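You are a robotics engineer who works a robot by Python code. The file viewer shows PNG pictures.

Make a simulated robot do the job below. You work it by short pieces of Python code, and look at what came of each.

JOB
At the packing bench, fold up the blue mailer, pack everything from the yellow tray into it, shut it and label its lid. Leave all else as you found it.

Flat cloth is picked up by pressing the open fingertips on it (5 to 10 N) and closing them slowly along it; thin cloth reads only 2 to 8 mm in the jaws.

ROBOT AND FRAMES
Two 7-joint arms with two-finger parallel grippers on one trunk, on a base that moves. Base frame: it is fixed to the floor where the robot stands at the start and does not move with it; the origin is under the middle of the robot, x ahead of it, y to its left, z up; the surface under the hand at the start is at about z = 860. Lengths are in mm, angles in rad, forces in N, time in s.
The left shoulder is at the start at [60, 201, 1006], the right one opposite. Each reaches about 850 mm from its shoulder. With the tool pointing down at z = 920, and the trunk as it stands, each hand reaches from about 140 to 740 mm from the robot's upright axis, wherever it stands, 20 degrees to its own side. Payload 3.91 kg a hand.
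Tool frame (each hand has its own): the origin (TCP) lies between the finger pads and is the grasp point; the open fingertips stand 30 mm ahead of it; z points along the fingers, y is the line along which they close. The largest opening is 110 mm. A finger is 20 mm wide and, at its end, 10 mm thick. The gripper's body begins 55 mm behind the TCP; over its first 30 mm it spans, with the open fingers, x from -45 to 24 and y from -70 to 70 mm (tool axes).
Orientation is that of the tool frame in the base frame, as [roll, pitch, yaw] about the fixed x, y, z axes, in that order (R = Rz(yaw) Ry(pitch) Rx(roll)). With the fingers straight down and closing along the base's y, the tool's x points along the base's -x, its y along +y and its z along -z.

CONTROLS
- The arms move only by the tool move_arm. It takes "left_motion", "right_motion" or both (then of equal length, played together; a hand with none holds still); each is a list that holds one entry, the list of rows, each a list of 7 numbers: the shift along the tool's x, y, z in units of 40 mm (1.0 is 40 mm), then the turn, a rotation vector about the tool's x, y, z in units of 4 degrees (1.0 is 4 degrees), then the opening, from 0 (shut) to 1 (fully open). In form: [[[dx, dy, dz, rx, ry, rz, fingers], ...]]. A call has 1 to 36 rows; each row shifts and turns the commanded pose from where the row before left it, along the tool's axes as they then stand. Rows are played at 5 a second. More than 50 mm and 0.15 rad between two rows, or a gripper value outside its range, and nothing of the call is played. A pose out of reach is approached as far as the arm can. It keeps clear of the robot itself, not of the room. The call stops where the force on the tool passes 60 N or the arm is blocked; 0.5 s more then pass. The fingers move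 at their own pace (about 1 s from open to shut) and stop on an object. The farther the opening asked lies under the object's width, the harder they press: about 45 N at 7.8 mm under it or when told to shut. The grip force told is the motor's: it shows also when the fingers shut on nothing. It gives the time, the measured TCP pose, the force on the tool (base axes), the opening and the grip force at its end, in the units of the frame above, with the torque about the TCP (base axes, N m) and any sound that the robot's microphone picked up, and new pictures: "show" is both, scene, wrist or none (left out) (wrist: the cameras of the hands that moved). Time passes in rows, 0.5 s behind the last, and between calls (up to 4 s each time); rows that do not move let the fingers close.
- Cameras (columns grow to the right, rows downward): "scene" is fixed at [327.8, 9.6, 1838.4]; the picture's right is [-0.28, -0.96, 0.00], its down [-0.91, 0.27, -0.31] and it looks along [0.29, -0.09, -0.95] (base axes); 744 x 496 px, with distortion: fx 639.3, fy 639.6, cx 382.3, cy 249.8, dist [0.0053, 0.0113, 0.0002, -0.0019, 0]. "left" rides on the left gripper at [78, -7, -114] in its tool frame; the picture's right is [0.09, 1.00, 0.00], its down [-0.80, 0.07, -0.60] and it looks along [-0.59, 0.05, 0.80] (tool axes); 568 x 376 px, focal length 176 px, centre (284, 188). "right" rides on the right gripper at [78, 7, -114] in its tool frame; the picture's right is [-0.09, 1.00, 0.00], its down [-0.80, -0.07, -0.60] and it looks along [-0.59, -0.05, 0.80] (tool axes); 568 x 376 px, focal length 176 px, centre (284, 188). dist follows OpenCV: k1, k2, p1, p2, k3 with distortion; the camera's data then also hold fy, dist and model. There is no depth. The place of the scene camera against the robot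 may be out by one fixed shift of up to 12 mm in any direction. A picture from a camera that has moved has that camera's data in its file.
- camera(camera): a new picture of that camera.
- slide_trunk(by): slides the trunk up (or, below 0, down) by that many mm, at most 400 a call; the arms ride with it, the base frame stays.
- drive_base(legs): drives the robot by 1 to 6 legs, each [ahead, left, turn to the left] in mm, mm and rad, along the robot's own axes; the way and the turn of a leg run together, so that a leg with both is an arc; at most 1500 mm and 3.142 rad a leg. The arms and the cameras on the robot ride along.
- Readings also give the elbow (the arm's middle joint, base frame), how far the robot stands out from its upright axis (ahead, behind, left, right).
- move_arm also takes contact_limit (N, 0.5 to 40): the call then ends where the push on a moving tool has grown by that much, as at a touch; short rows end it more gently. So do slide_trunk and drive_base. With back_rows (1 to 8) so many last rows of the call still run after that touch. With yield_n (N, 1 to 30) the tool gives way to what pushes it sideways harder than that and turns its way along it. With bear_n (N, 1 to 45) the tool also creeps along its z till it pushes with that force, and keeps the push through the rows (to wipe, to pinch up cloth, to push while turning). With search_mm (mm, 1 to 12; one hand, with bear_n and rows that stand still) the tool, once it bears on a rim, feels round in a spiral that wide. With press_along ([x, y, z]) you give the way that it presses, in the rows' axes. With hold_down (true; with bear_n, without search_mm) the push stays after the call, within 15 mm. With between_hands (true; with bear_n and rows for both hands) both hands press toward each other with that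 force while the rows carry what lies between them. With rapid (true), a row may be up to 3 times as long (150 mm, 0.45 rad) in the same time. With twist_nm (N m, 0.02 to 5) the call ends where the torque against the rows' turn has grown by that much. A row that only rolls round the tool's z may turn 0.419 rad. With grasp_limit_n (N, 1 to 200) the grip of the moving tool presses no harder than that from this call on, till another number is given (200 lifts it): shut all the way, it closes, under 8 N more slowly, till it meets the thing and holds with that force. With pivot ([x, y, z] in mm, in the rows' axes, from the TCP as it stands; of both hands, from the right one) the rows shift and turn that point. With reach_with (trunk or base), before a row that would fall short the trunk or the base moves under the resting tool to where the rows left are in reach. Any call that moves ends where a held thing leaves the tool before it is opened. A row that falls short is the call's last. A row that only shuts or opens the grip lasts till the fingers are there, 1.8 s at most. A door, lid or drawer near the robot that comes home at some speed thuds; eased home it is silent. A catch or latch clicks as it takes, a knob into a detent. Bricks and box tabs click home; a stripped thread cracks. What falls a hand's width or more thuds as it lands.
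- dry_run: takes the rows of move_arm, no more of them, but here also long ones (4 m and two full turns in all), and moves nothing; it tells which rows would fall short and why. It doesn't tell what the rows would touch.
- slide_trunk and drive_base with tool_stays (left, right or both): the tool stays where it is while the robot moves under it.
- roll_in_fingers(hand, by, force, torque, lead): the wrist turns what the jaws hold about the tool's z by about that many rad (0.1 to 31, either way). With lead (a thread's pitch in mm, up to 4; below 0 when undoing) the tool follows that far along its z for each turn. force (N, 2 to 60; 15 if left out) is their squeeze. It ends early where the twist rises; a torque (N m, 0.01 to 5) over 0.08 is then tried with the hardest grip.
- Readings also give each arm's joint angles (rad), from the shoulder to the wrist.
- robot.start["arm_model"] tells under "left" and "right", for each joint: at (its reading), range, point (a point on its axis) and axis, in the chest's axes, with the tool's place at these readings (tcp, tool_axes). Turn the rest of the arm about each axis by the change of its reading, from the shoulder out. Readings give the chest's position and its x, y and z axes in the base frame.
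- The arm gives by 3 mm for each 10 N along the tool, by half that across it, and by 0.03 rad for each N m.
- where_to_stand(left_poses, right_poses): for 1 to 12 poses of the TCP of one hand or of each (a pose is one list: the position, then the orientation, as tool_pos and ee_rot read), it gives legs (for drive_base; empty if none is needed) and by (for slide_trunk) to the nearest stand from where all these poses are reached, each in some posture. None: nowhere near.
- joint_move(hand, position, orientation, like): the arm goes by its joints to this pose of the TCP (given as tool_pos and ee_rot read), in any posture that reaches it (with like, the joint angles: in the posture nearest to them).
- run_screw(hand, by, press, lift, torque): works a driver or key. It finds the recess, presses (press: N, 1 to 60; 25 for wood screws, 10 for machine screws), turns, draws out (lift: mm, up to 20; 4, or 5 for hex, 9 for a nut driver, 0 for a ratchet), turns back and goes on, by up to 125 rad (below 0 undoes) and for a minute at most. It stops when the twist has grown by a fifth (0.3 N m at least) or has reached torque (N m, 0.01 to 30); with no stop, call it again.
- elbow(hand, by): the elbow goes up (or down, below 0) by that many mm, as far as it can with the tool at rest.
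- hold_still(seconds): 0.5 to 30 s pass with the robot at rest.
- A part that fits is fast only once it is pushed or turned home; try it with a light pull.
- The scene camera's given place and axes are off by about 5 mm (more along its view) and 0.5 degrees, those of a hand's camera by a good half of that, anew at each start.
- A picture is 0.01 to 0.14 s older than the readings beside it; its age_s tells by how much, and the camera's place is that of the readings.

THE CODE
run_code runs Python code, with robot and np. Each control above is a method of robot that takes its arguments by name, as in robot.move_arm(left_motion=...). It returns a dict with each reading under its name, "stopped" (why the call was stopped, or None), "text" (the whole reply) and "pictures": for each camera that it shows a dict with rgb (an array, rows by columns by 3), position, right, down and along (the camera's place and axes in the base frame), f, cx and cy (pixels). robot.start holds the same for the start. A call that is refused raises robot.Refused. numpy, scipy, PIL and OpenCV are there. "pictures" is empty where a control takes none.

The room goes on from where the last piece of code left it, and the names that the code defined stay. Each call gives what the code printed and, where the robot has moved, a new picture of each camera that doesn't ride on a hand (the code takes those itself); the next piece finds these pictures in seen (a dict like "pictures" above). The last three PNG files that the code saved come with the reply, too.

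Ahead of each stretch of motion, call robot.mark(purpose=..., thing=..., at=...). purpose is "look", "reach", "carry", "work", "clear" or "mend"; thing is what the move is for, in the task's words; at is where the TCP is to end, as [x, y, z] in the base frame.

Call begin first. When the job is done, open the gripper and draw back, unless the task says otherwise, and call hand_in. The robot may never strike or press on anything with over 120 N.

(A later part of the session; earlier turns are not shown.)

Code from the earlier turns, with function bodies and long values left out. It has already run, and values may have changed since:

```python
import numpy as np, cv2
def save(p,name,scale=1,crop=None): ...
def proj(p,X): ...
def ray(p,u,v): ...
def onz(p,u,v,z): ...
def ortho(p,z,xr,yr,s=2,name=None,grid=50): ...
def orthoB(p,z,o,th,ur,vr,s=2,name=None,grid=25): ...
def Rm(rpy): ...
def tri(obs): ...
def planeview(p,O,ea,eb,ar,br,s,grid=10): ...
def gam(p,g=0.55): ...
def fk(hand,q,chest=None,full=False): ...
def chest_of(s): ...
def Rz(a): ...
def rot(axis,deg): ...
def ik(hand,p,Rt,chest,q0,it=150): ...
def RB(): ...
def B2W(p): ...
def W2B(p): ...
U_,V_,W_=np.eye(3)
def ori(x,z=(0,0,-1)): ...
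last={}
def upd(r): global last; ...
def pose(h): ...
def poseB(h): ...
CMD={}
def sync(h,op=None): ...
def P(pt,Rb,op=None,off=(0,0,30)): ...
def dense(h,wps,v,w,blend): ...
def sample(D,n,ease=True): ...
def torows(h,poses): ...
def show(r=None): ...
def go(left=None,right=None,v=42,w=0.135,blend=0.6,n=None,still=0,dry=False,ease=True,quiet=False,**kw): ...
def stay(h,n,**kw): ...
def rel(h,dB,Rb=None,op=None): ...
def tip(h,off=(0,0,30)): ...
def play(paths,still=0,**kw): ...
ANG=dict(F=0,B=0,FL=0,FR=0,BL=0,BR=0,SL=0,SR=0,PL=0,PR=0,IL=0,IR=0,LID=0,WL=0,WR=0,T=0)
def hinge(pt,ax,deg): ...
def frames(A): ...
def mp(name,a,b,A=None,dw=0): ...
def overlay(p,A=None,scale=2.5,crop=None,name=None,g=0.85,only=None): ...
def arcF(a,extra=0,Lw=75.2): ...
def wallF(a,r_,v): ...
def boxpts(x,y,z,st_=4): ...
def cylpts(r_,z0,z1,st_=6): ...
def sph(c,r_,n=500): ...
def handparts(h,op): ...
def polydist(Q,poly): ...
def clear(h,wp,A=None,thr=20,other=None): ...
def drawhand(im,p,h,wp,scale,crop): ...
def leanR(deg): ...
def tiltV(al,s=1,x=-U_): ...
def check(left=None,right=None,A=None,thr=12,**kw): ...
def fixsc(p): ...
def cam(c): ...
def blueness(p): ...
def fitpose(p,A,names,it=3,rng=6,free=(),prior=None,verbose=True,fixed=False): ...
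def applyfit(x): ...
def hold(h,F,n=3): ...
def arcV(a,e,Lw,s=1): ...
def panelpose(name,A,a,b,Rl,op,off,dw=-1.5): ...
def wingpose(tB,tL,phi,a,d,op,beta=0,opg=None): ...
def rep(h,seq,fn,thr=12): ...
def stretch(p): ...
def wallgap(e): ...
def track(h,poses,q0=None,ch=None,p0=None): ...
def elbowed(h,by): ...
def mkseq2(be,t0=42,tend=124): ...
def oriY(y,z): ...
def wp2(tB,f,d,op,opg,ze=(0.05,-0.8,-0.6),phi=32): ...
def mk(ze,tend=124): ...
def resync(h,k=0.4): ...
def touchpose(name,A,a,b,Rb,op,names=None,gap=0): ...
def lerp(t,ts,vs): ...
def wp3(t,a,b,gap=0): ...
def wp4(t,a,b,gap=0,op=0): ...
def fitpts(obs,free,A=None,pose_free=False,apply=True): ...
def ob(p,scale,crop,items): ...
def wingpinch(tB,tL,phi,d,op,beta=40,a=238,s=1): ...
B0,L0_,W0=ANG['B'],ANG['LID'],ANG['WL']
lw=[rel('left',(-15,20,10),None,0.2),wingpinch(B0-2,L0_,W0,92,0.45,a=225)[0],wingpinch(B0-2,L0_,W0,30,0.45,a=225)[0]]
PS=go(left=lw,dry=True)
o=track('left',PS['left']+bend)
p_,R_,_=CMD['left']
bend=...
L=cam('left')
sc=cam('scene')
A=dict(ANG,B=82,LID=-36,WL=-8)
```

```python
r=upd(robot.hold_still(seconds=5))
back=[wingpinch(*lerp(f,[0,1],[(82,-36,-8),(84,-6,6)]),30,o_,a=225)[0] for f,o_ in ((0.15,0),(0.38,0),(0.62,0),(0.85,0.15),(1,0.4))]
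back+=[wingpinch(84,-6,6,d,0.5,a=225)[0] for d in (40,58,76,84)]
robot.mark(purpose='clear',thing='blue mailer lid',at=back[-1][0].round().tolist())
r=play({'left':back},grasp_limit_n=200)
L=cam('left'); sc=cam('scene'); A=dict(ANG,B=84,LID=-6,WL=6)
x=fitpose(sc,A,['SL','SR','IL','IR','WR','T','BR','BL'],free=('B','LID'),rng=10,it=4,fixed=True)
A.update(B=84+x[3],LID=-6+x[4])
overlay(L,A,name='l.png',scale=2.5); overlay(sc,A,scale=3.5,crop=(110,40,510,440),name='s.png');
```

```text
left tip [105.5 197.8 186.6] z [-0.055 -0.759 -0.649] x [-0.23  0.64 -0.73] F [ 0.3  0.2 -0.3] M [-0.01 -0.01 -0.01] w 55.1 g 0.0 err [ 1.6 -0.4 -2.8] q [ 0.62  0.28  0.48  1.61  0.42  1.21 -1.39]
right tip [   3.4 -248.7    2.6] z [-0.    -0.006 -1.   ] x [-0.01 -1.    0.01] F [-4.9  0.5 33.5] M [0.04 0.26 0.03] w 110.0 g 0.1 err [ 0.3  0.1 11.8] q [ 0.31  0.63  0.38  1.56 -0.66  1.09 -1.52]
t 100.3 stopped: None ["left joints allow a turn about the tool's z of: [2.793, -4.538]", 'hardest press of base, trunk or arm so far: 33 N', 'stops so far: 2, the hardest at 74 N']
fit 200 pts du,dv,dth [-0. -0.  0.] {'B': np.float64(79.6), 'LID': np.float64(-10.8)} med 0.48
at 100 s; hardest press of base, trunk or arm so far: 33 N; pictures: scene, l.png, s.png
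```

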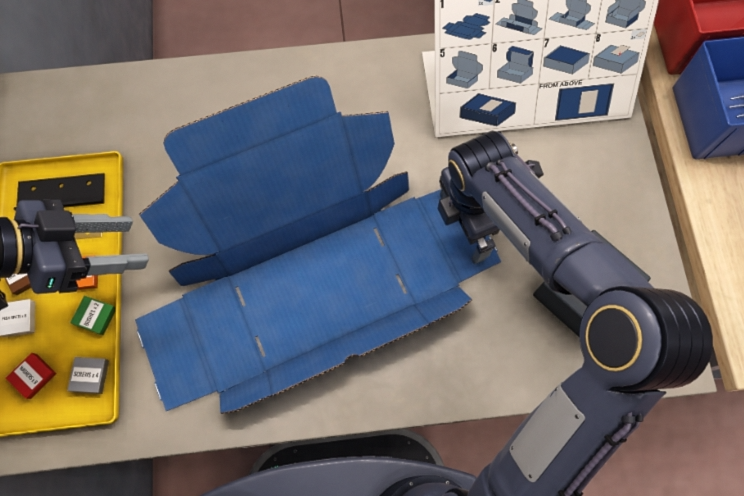

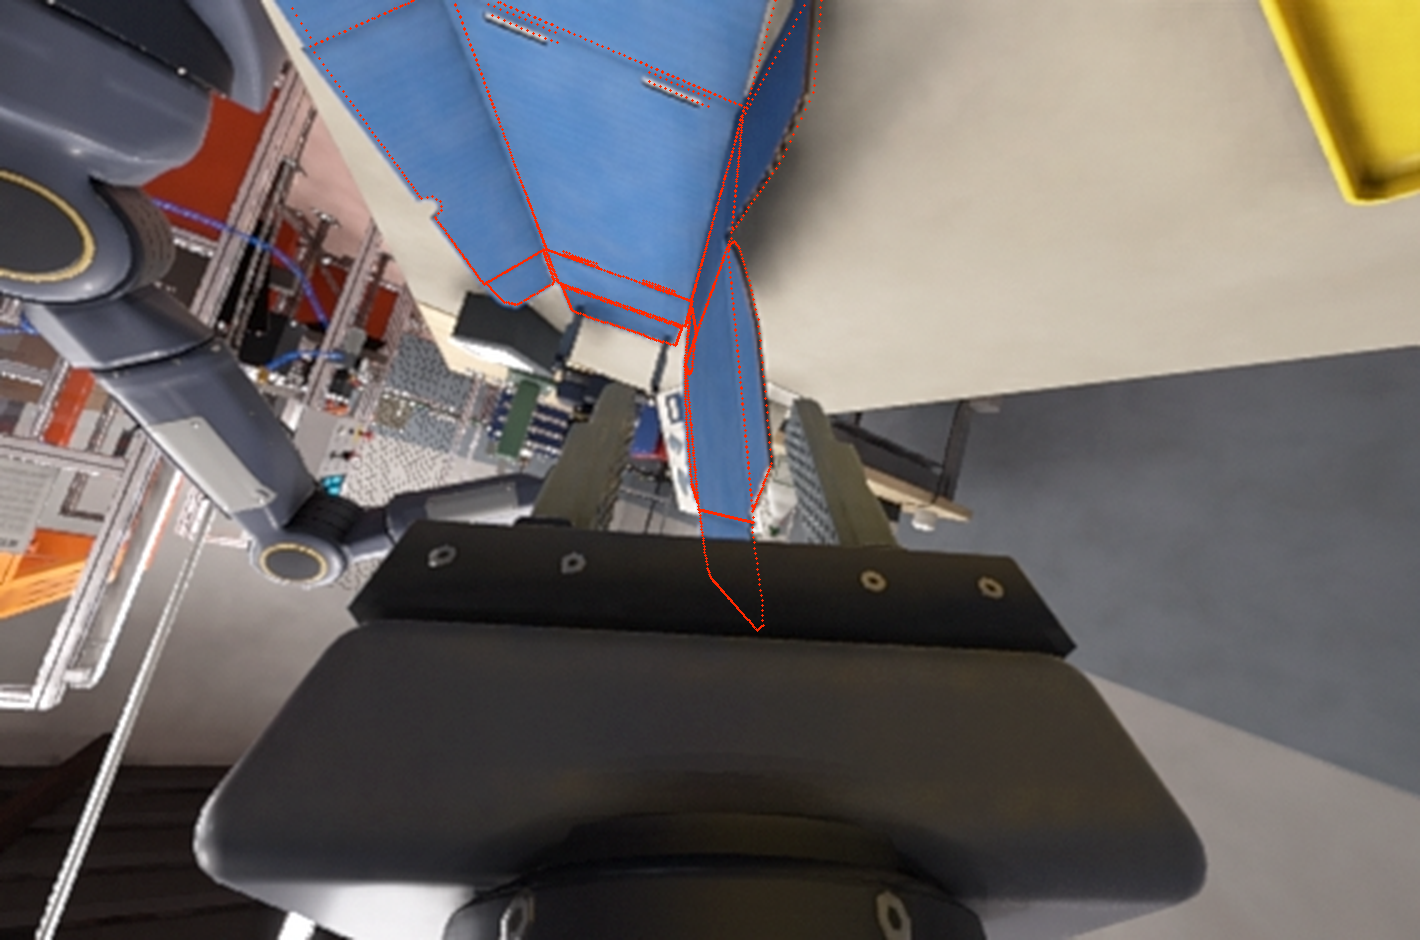

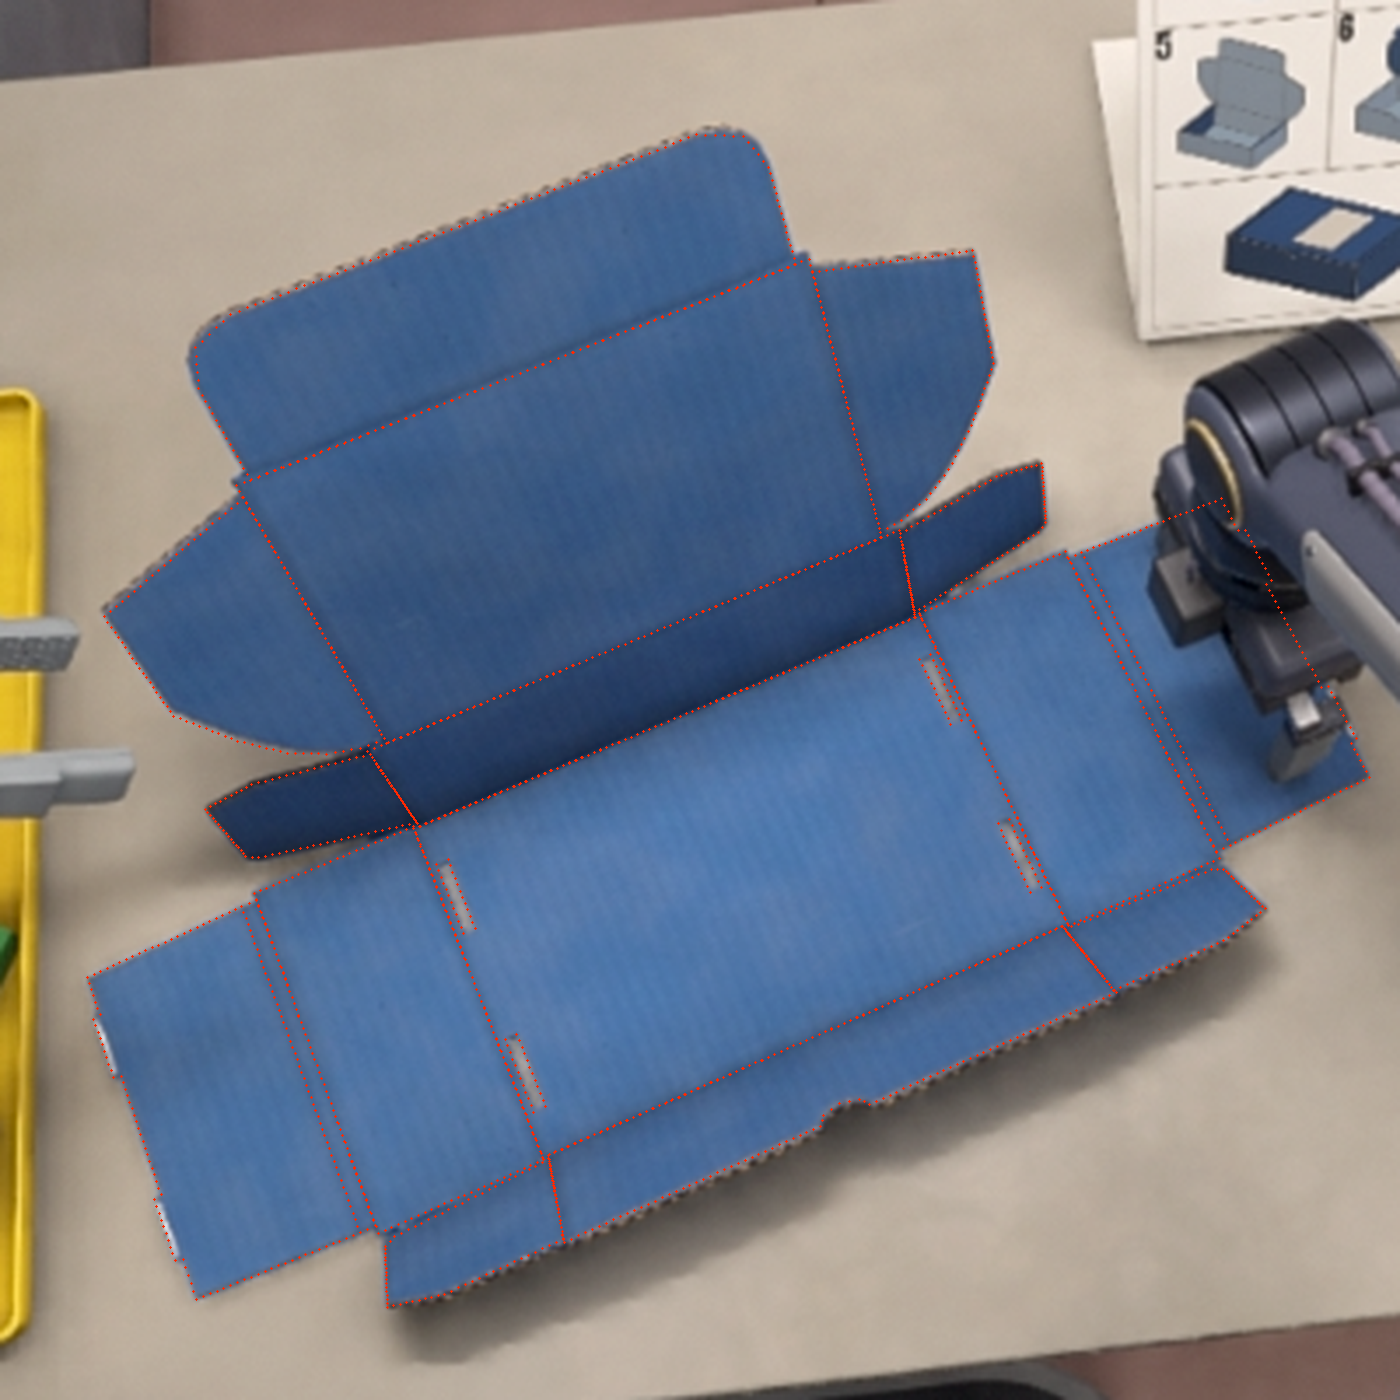

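```python
ANG.update(B=79.6,LID=-10.8,WL=6); resync('left',0)
def stickR(lean,s=1): return tiltV(lean,s,x=s*V_)
Rs=stickR(22)
def wallstick(t,rad=62,gap=0,v=92):
    A=dict(ANG,F=t); return touchpose('F',A,-81-rad,v,Rs,0,['F'],gap)
fw=[wallstick(t,r_) for t,r_ in ((56,66),(66,64),(79,63),(93,62),(107,62),(119,62),(128,62),(132,62))]
for w_ in fw: print(W2B(w_[0]+30*w_[1][:,2]).round(),end=' ')
a0=wallstick(52,68,7); t0=W2B(a0[0]+30*a0[1][:,2]); print(t0)
lw=[P((40,200,165),ori((-0.1,0.8,-0.6),(0,-0.68,-0.73)),0.3),P((t0[0]+20,120,110),Rs,0),P(t0+[-3,5,25],Rs,0),a0]
check(lw,thr=8)
PS=go(left=lw,dry=True); o=track('left',PS['left']+fw); print([int(wallgap(a[1])) for a in o],o[-1][0].round(2),max(a[0][3] for a in o))
print(robot.dry_run(left_motion=[torows('left',PS['left']+fw)])['text'])
```

```text
[-139.   92.   42.] [-123.   92.   53.] [-107.   92.   60.] [-89.  92.  64.] [-74.  92.  64.] [-61.  92.  61.] [-52.  92.  57.] [-48.  92.  55.] [-150.4453567    92.           33.33657961]
dry 10 every row is in reach
9 left {'f+/F': 7}
dry 10 every row is in reach
[113, 131, 149, 160, 168, 170, 164, 146, 137, 141, 137, 132, 129, 125, 122, 119, 117, 117] [ 0.36  0.38  0.87  2.15 -0.51  0.7  -0.44] 2.4231660378673343
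every row is in reach
at 100 s; hardest press of base, trunk or arm so far: 33 N; pictures: scene
```

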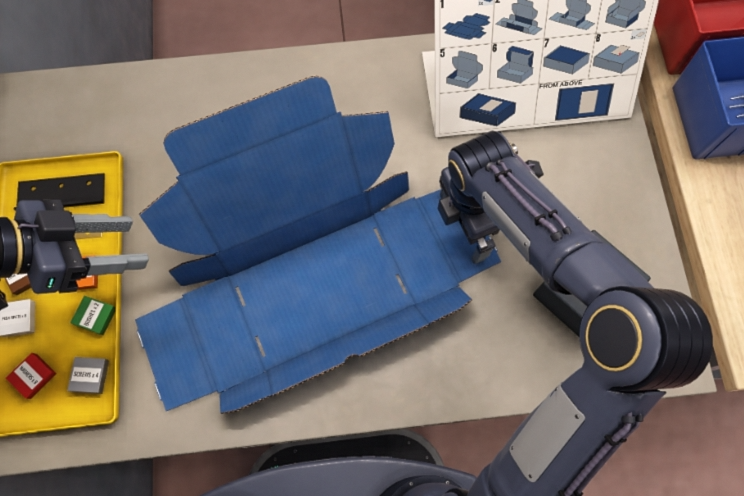

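```python
lw=[lw[0],P((-128,120,112),Rs,0),P((-147,97,72),Rs,0),P((-144,92,48),Rs,0)]
fw=[P((-134,92,50),Rs,0),P((-122,92,55),Rs,0)]+fw[2:]
robot.mark(purpose='reach',thing='blue mailer front wall',at=lw[-1][0].round().tolist())
PS=go(left=lw,dry=True)
robot.mark(purpose='work',thing='blue mailer front wall',at=fw[-1][0].round().tolist())
r=play({'left':PS['left']+fw},still=2)
if not r['stopped']:
    r=upd(robot.hold_still(seconds=7.5)); show(r)
L=cam('left'); sc=cam('scene'); A=dict(ANG,F=132)
x=fitpose(sc,A,['SR','IL','IR','WR','T','BR','BL','WL'],free=('B','LID'),rng=10,it=4)
A.update(B=ANG['B']+x[3],LID=ANG['LID']+x[4])
overlay(L,A,name='l.png',scale=2.5); overlay(sc,A,scale=3.5,crop=(110,40,510,440),name='s.png');
```

```text
dry 10 every row is in reach
left tip [-48.9  90.5  55.6] z [-0.006 -0.376 -0.926] x [ 0.    0.93 -0.38] F [-3.9  1.2 -0.3] M [ 0.03  0.09 -0.03] w 0.1 g 34.4 err [-1.  -1.4  0.8] q [ 0.36  0.38  0.89  2.15 -0.51  0.7  -0.43]
right tip [   5.8 -248.7    3.4] z [-0.002 -0.005 -1.   ] x [-0.03 -1.    0.  ] F [-1.9  0.9 32.1] M [ 0.06  0.31 -0.53] w 110.0 g 0.1 err [ 2.7  0.  12.6] q [ 0.31  0.63  0.37  1.55 -0.65  1.09 -1.51]
t 104.3 stopped: None ["left joints allow a turn about the tool's z of: [3.142, -4.887]", 'hardest press of base, trunk or arm so far: 33 N', 'stops so far: 2, the hardest at 74 N']
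left tip [-48.6  90.5  55.8] z [-0.004 -0.376 -0.926] x [ 0.    0.93 -0.38] F [-2.9  1.  -1.1] M [0.01 0.07 0.  ] w 0.1 g 34.7 err [-0.8 -1.4  1. ] q [ 0.36  0.38  0.89  2.15 -0.51  0.7  -0.43]
right tip [   5.8 -248.7    3.4] z [-0.002 -0.005 -1.   ] x [-0.03 -1.    0.  ] F [-2.1  0.7 31.7] M [ 0.05  0.31 -0.52] w 110.0 g 0.1 err [ 2.7  0.  12.6] q [ 0.31  0.63  0.37  1.55 -0.65  1.09 -1.51]
t 111.8 stopped: None ['hardest press of base, trunk or arm so far: 33 N', 'stops so far: 2, the hardest at 74 N']
fit 216 pts du,dv,dth [ 4.92 -0.4  -1.06] {'B': np.float64(77.0), 'LID': np.float64(-8.3)} med 0.47
at 112 s; hardest press of base, trunk or arm so far: 33 N; pictures: scene, l.png, s.png
```

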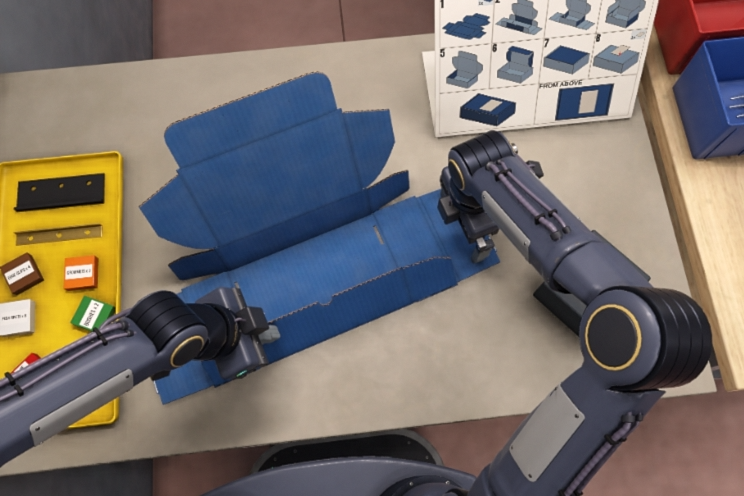

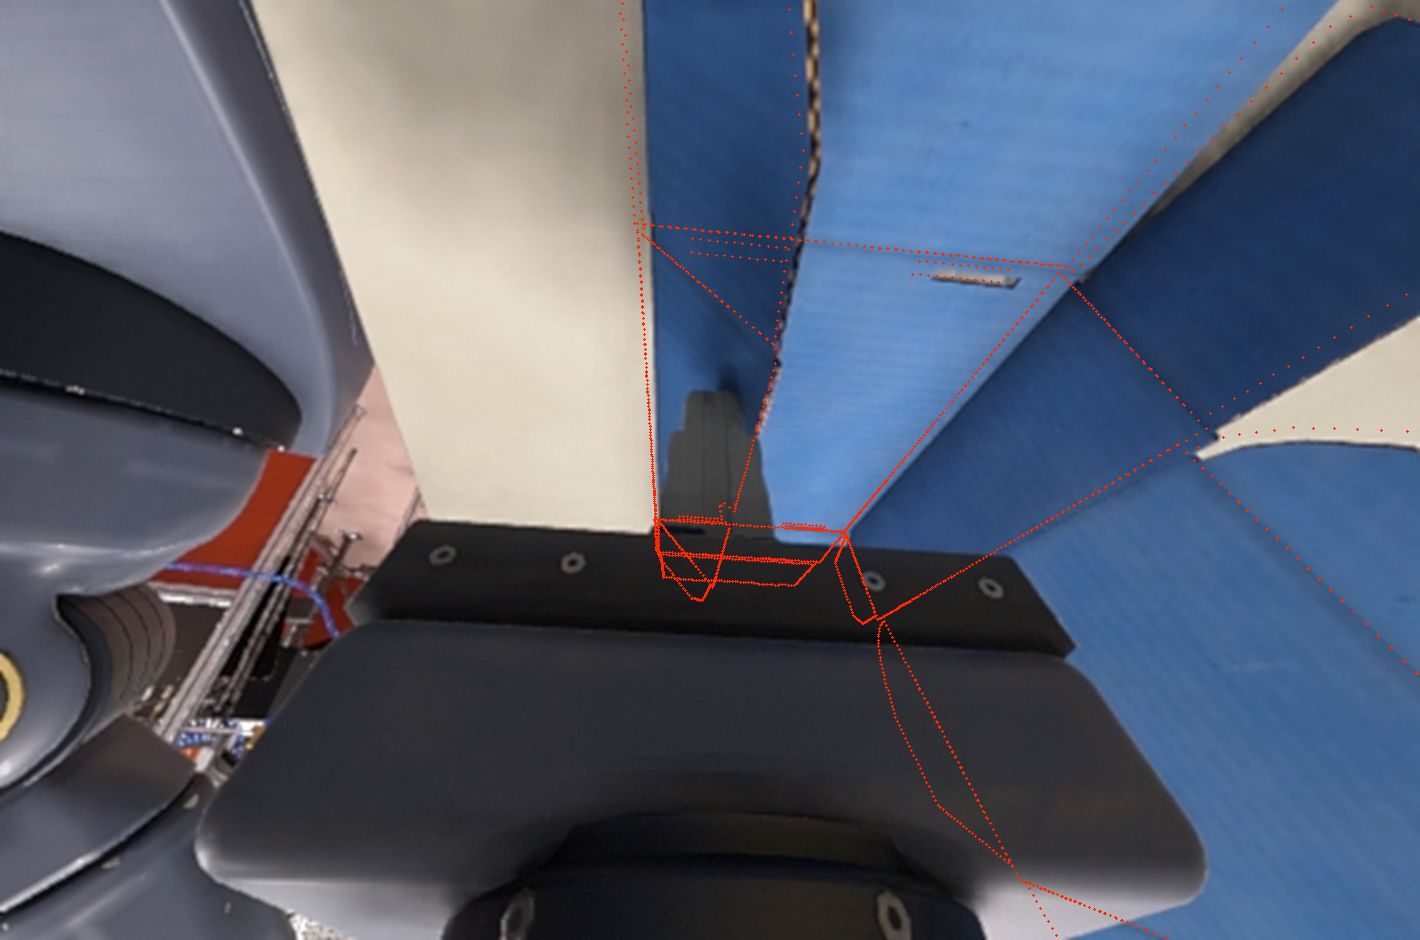

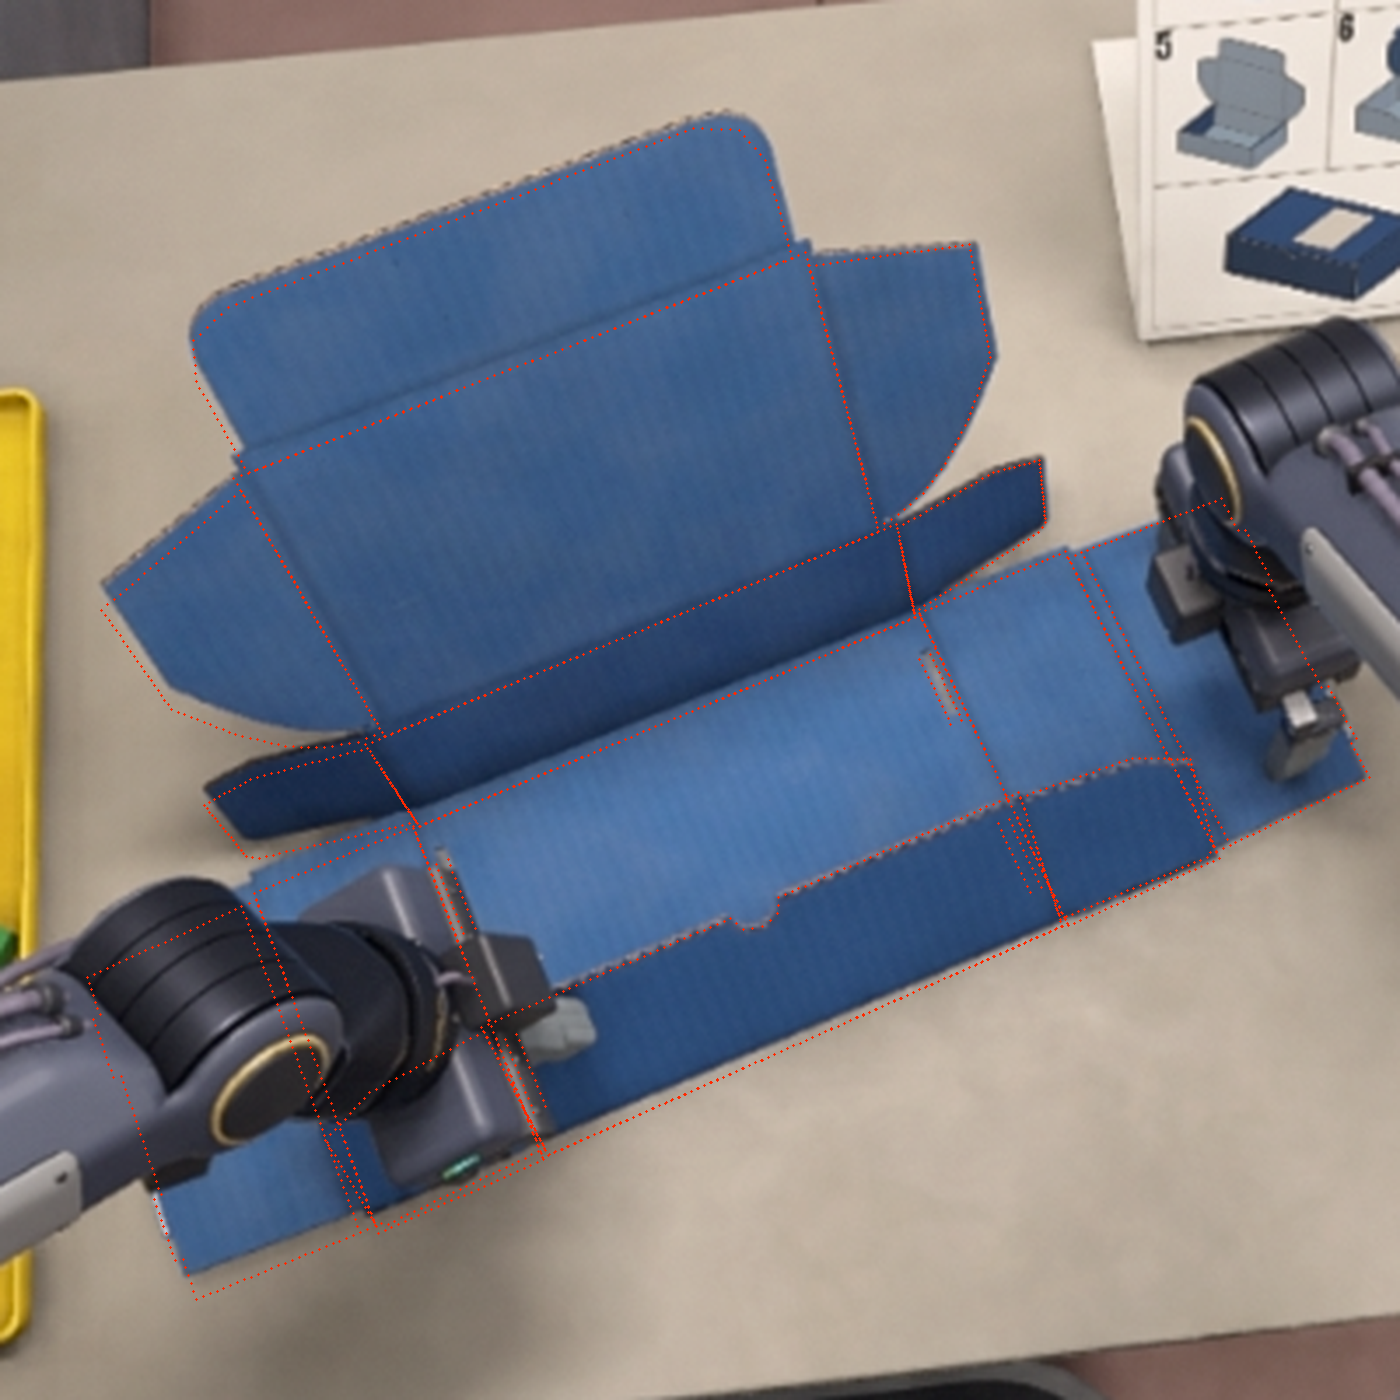

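```python
applyfit(x); ANG.update(B=77,LID=-8.3)
lw=[P((-70,92,62),Rs,0),P((-108,96,60),Rs,0),P((-122,135,50),Rs,0),P((-116,180,38),Rs,0)]
robot.mark(purpose='reach',thing='blue mailer front left ear',at=lw[-1][0].round().tolist())
r=go(left=lw,v=26)
L=cam('left'); sc=cam('scene'); A=dict(ANG,F=80)
x=fitpose(sc,A,['SR','IL','IR','WR','T','BR','BL','WL'],free=('B','LID'),rng=6,it=3); applyfit(x)
ANG.update(B=ANG['B']+x[3],LID=ANG['LID']+x[4],F=80)
overlay(L,name='l.png',scale=2.5); overlay(sc,scale=3.5,crop=(110,140,510,440),name='s.png');
```

```text
left tip [-117.3  179.    40.3] z [-0.003 -0.381 -0.925] x [-0.    0.92 -0.38] F [-0.2 -0.2 -0.6] M [ 0.03 -0.    0.01] w 0.1 g 34.4 err [-1.2 -0.8  2.2] q [ 0.78 -0.06  0.98  2.45  0.1   0.62 -1.19]
right tip [   5.5 -248.2    3.4] z [-0.001 -0.003 -1.   ] x [-0.01 -1.    0.  ] F [-0.  -0.2 32.5] M [ 0.03  0.3  -0.54] w 110.0 g 0.0 err [ 2.7  0.1 12.6] q [ 0.31  0.63  0.37  1.55 -0.65  1.09 -1.51]
t 113.6 stopped: None ["left joints allow a turn about the tool's z of: [1.745, -5.411]", 'hardest press of base, trunk or arm so far: 33 N', 'stops so far: 2, the hardest at 74 N']
fit 235 pts du,dv,dth [ 0.61  0.17 -0.05] {'B': np.float64(77.5), 'LID': np.float64(-8.7)} med 0.27
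at 114 s; hardest press of base, trunk or arm so far: 33 N; pictures: scene, l.png, s.png
```

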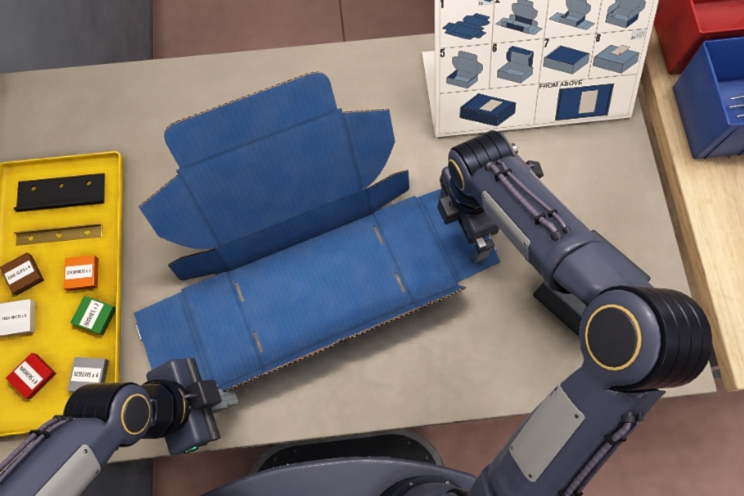

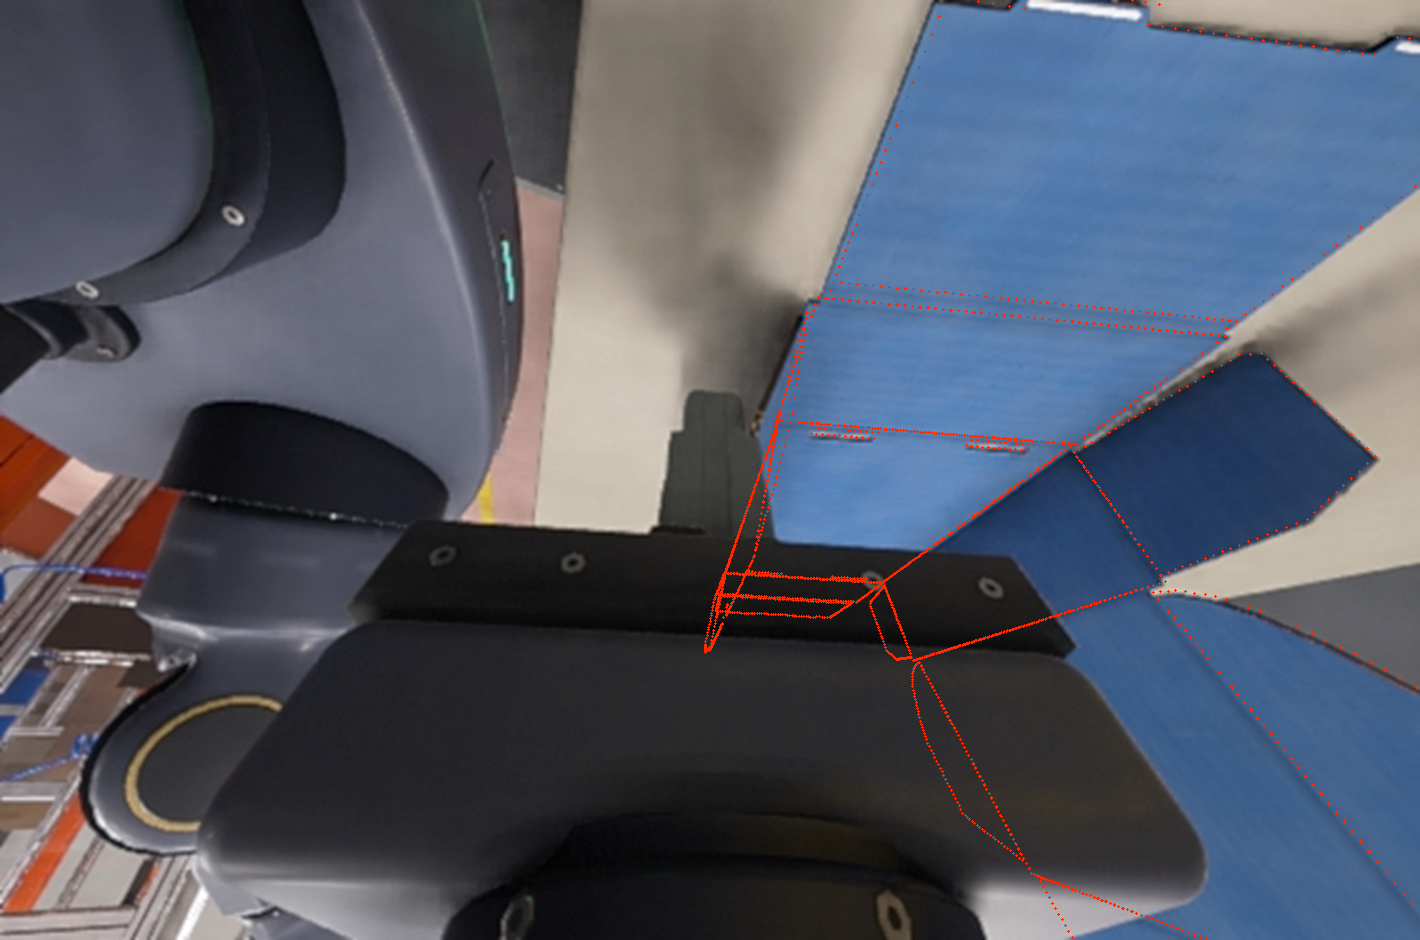

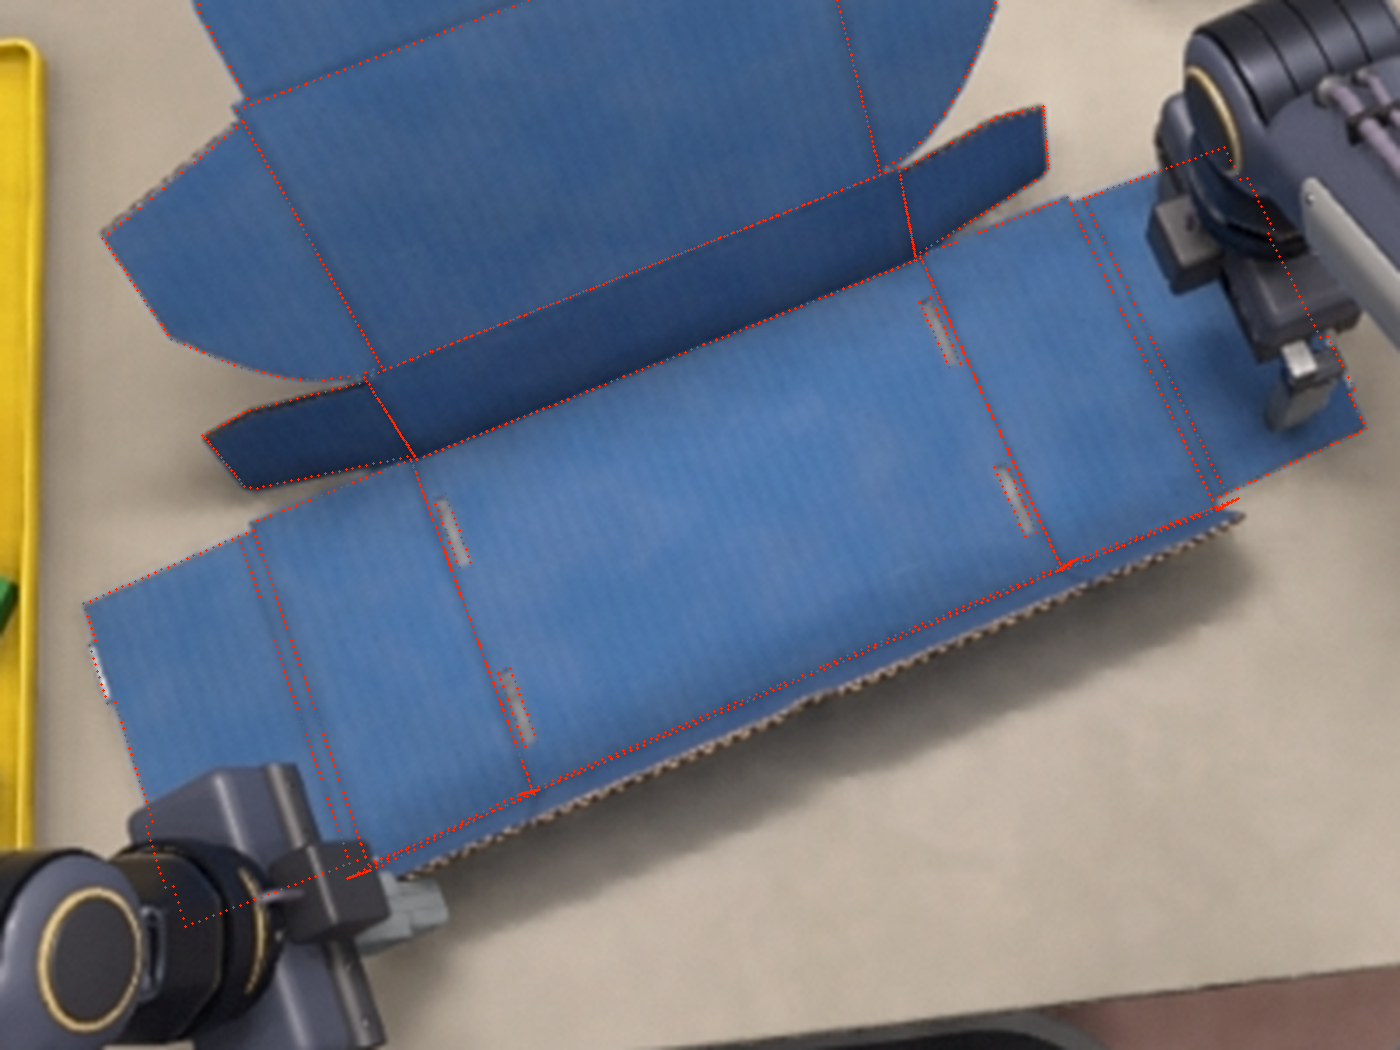

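```python
ANG.update(F=72,FL=-3)
def earstick(name,phi,wall,along=56,rad=38,gap=0,lean=22):
    s=1 if name[1]=='L' else -1; sg=-1 if name[0]=='F' else 1
    A=dict(ANG); A[name]=phi; A[name[0]]=wall
    return touchpose(name,A,sg*(81+rad),s*(123+along),stickR(lean,s),0,[name],gap),A
def earseq(w0):
    return [(0,w0+3),(8,w0+8),(20,w0+12),(35,w0+11),(52,w0+9),(70,w0+5),(88,w0),(106,w0-3),(123,w0-6),(138,w0-8),(148,w0-9),(152,w0-9)]
ps=[]
for phi,wl in earseq(72):
    wp,A=earstick('FL',phi,wl); ps.append(wp); print(phi,W2B(wp[0]+30*wp[1][:,2]).round(),{k:v for k,v in clear('left',wp,A,10).items()})
o=track('left',ps); print(min(wallgap(a[1]) for a in o))
robot.mark(purpose='work',thing='blue mailer front left ear',at=ps[-1][0].round().tolist())
r=play({'left':ps},still=8)
L=cam('left'); sc=cam('scene')
overlay(L,A,name='l.png',scale=2.5); overlay(sc,A,scale=3.5,crop=(110,140,510,440),name='s.png');
```

```text
0 [-114.  179.   32.] {'f+/FL': 0}
8 [-100.  181.   36.] {'f+/FL': 0}
20 [-79. 180.  40.] {'f+/FL': 0, 'f-/FL': 9}
35 [-66. 177.  41.] {'f+/FL': 0, 'f-/FL': 8}
52 [-52. 169.  44.] {'f+/FL': 0, 'f-/FL': 6}
70 [-43. 155.  49.] {'f+/FL': 0, 'f-/FL': 3}
88 [-40. 136.  55.] {'f+/FL': 0, 'f-/FL': 0}
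106 [-41. 120.  57.] {'f+/FL': 3, 'f-/FL': 0}
123 [-47. 103.  58.] {'f+/FL': 5, 'f-/FL': 0}
138 [-55.  90.  56.] {'f+/FL': 7, 'f-/FL': 0}
148 [-62.  82.  53.] {'f+/FL': 8, 'f-/FL': 0}
152 [-65.  79.  52.] {'f+/FL': 8, 'f-/FL': 0}
107.66568543963444
left tip [-65.8  78.4  54. ] z [-0.004 -0.378 -0.926] x [-0.    0.93 -0.38] F [ 0.6  0.5 -0.3] M [ 0.01 -0.   -0.03] w 0.1 g 34.8 err [-0.3 -0.7  2.1] q [ 0.28  0.38  0.83  2.16 -0.51  0.68 -0.41]
right tip [   5.2 -248.4    3.4] z [-0.001 -0.003 -1.   ] x [-0.01 -1.    0.  ] F [-3.2  0.7 33.6] M [ 0.05  0.26 -0.52] w 110.0 g 0.1 err [ 2.7  0.1 12.6] q [ 0.31  0.63  0.37  1.55 -0.65  1.09 -1.51]
t 117.6 stopped: None ["left joints allow a turn about the tool's z of: [3.142, -4.887]", 'hardest press of base, trunk or arm so far: 33 N', 'stops so far: 2, the hardest at 74 N']
at 118 s; hardest press of base, trunk or arm so far: 33 N; pictures: scene, l.png, s.png
```

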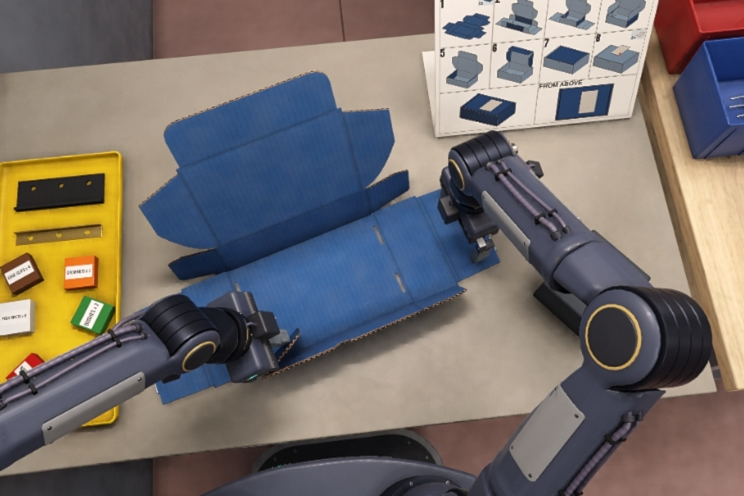

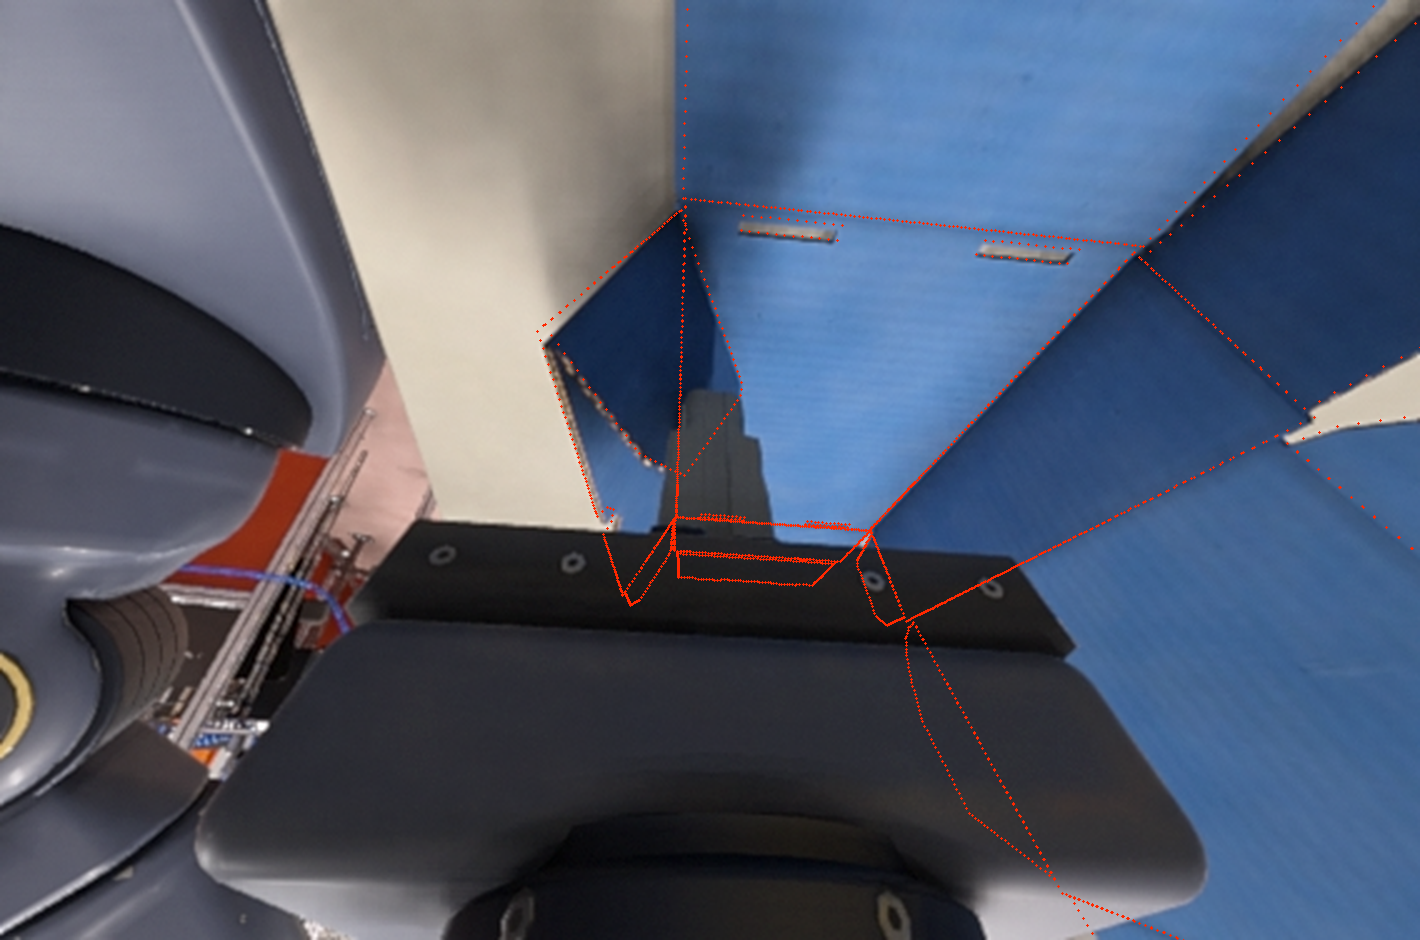

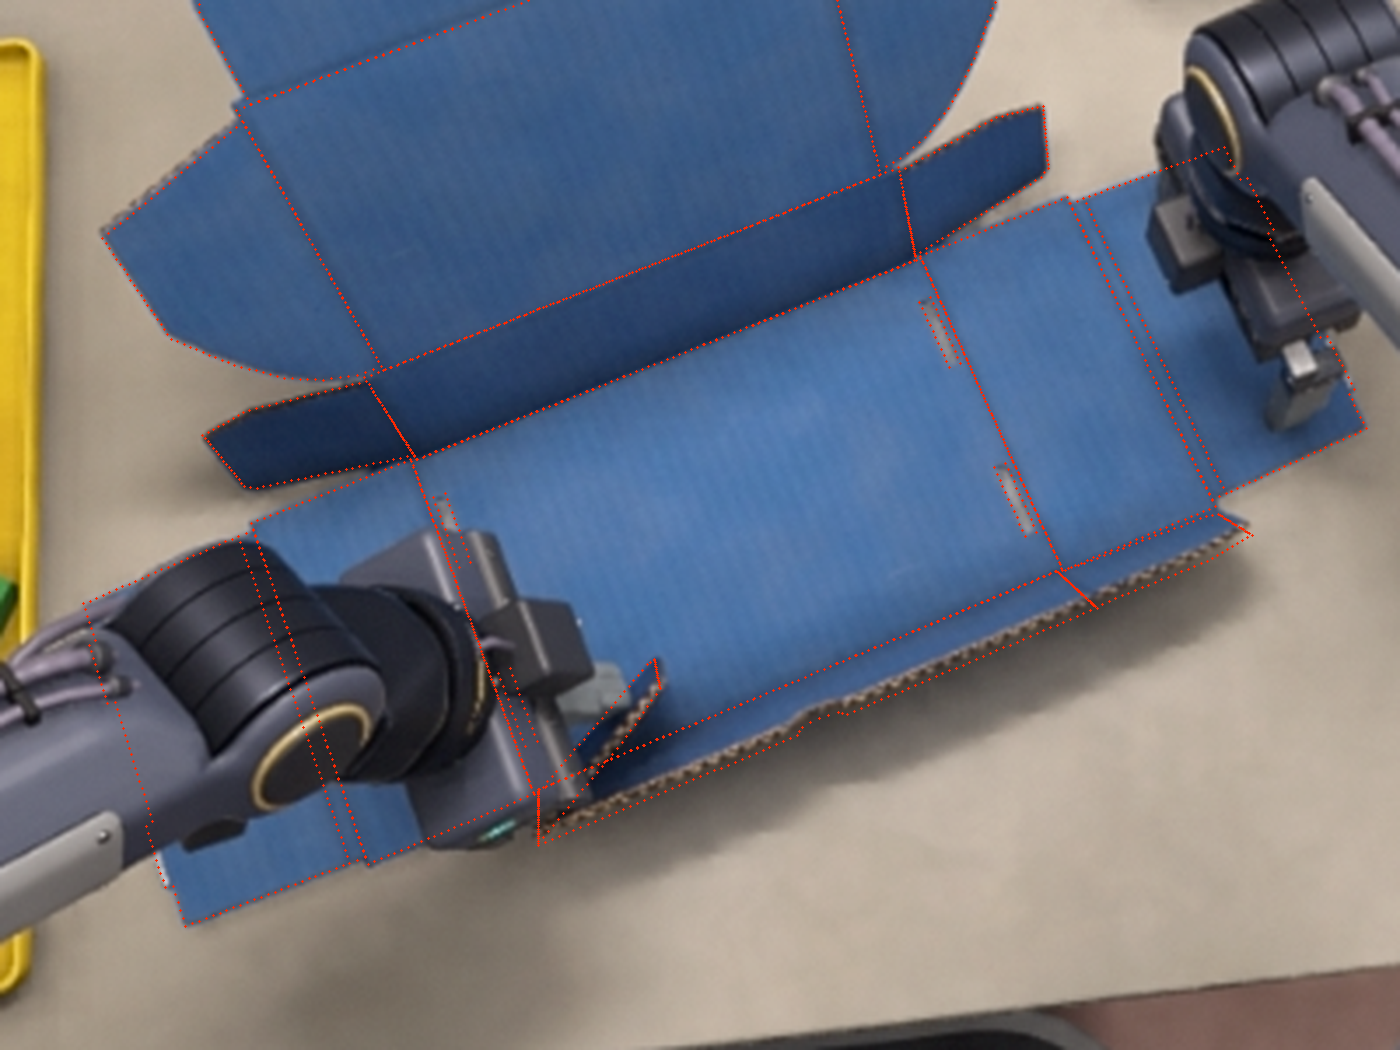

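```python
ANG.update(FL=80,F=70)
psB=[]
for (phi,wl),le in zip([(-10,79),(0,84),(14,88),(30,88),(48,86),(68,83),(88,78),(106,75),(123,72),(138,70),(148,69),(152,69)],[40,40,40,38,35,31,27,24,22,22,22,22]):
    wp,A=earstick('BL',phi,wl,lean=le); psB.append(wp); print(phi,W2B(wp[0]+30*wp[1][:,2]).round(),{k:v for k,v in clear('left',wp,A,12).items()})
lw=[P((-46,102,57),Rs,0),P((-36,140,52),Rs,0),P((20,200,48),stickR(30),0),P((100,228,44),stickR(40),0),P((128,208,38),stickR(40),0),P((124,184,34),stickR(40),0)]
check(lw,thr=8,v=30,blend=0.4)
PS=go(left=lw,dry=True,v=30,blend=0.4); o=track('left',PS['left']+psB); print([int(wallgap(a[1])) for a in o])
```

```text
-10 [121. 174.  32.] {'f-/BL': 0}
0 [103. 179.  37.] {'f-/BL': 0}
14 [ 81. 180.  39.] {'f+/BL': 10, 'f-/BL': 0}
30 [ 66. 178.  40.] {'f+/BL': 9, 'f-/BL': 0}
48 [ 52. 171.  41.] {'f+/BL': 7, 'f-/BL': 0}
68 [ 39. 156.  45.] {'f+/BL': 4, 'f-/BL': 0, 'body/WL': 8}
88 [ 35. 135.  50.] {'f+/BL': 0, 'f-/BL': 0}
106 [ 36. 120.  53.] {'f+/BL': 0, 'f-/BL': 3}
123 [ 41. 104.  54.] {'f+/BL': 0, 'f-/BL': 5}
138 [49. 90. 53.] {'f+/BL': 0, 'f-/BL': 7}
148 [57. 82. 51.] {'f+/BL': 0, 'f-/BL': 8}
152 [60. 79. 50.] {'f+/BL': 0, 'f-/BL': 8}
dry 12 every row is in reach
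1 left {'f+/FL': -1, 'f-/FL': -1}
2 left {'f+/FL': -1, 'f-/FL': -1}
9 left {'f-/BL': 7}
10 left {'f-/BL': 5}
11 left {'f-/BL': 3}
dry 12 every row is in reach
[120, 111, 103, 93, 81, 66, 48, 31, 18, 15, 19, 23, 25, 25, 26, 34, 48, 67, 85, 99, 109, 114, 118, 119]
at 118 s; hardest press of base, trunk or arm so far: 33 N; pictures: scene
```

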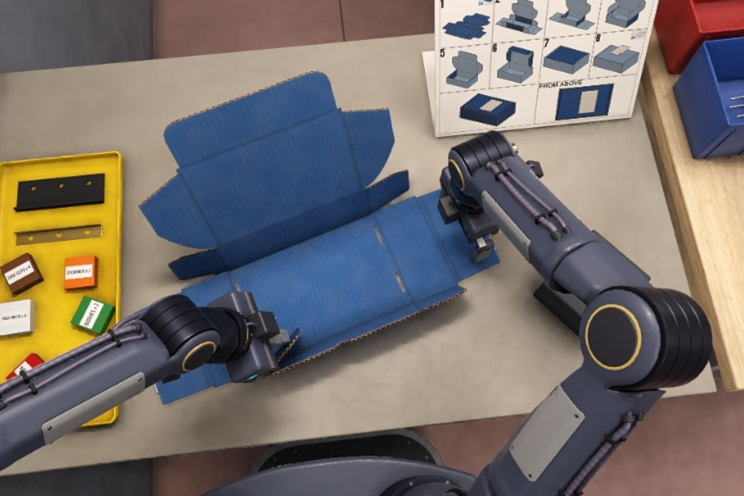

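```python
print(last['left_elbow'])
lw=[P((-46,102,57),Rs,0),P((-36,140,52),Rs,0),P((25,190,58),stickR(28),0),P((100,218,58),stickR(37),0),P((128,204,44),stickR(39),0),P((125,184,34),stickR(40),0)]
PS=go(left=lw,dry=True,v=30,blend=0.4); check(lw,thr=8,v=30,blend=0.4)
for by in (25,40,55):
    q,e=elbowed('left',by); o=track('left',PS['left']+psB,q); print(by,e.round(),[int(wallgap(a[1])) for a in o[::2]],o[-1][0].round(2))
```

```text
[411.3, 437.1, 1287.4]
dry 11 every row is in reach
dry 11 every row is in reach
1 left {'f+/FL': -1, 'f-/FL': -1}
2 left {'f+/FL': -1, 'f-/FL': -1}
8 left {'f+/BL': 7, 'f-/BL': 3}
9 left {'f-/BL': 5}
10 left {'f-/BL': 3}
25 [ 377.  403. 1314.] [161, 146, 132, 113, 91, 88, 92, 101, 125, 151, 167, 173] [-0.05  0.5   0.22  1.77 -0.16  0.78 -0.95]
40 [ 352.  369. 1328.] [198, 179, 168, 158, 148, 149, 151, 154, 173, 201, 222, 229] [-0.43  0.51 -0.27  1.77  0.19  0.78 -1.24]
55 [ 310.  297. 1340.] [275, 248, 232, 226, 219, 225, 225, 225, 245, 284, 310, 318] [-0.84  0.65 -0.86  1.77  0.64  0.9  -1.59]
at 118 s; hardest press of base, trunk or arm so far: 33 N; pictures: scene
```

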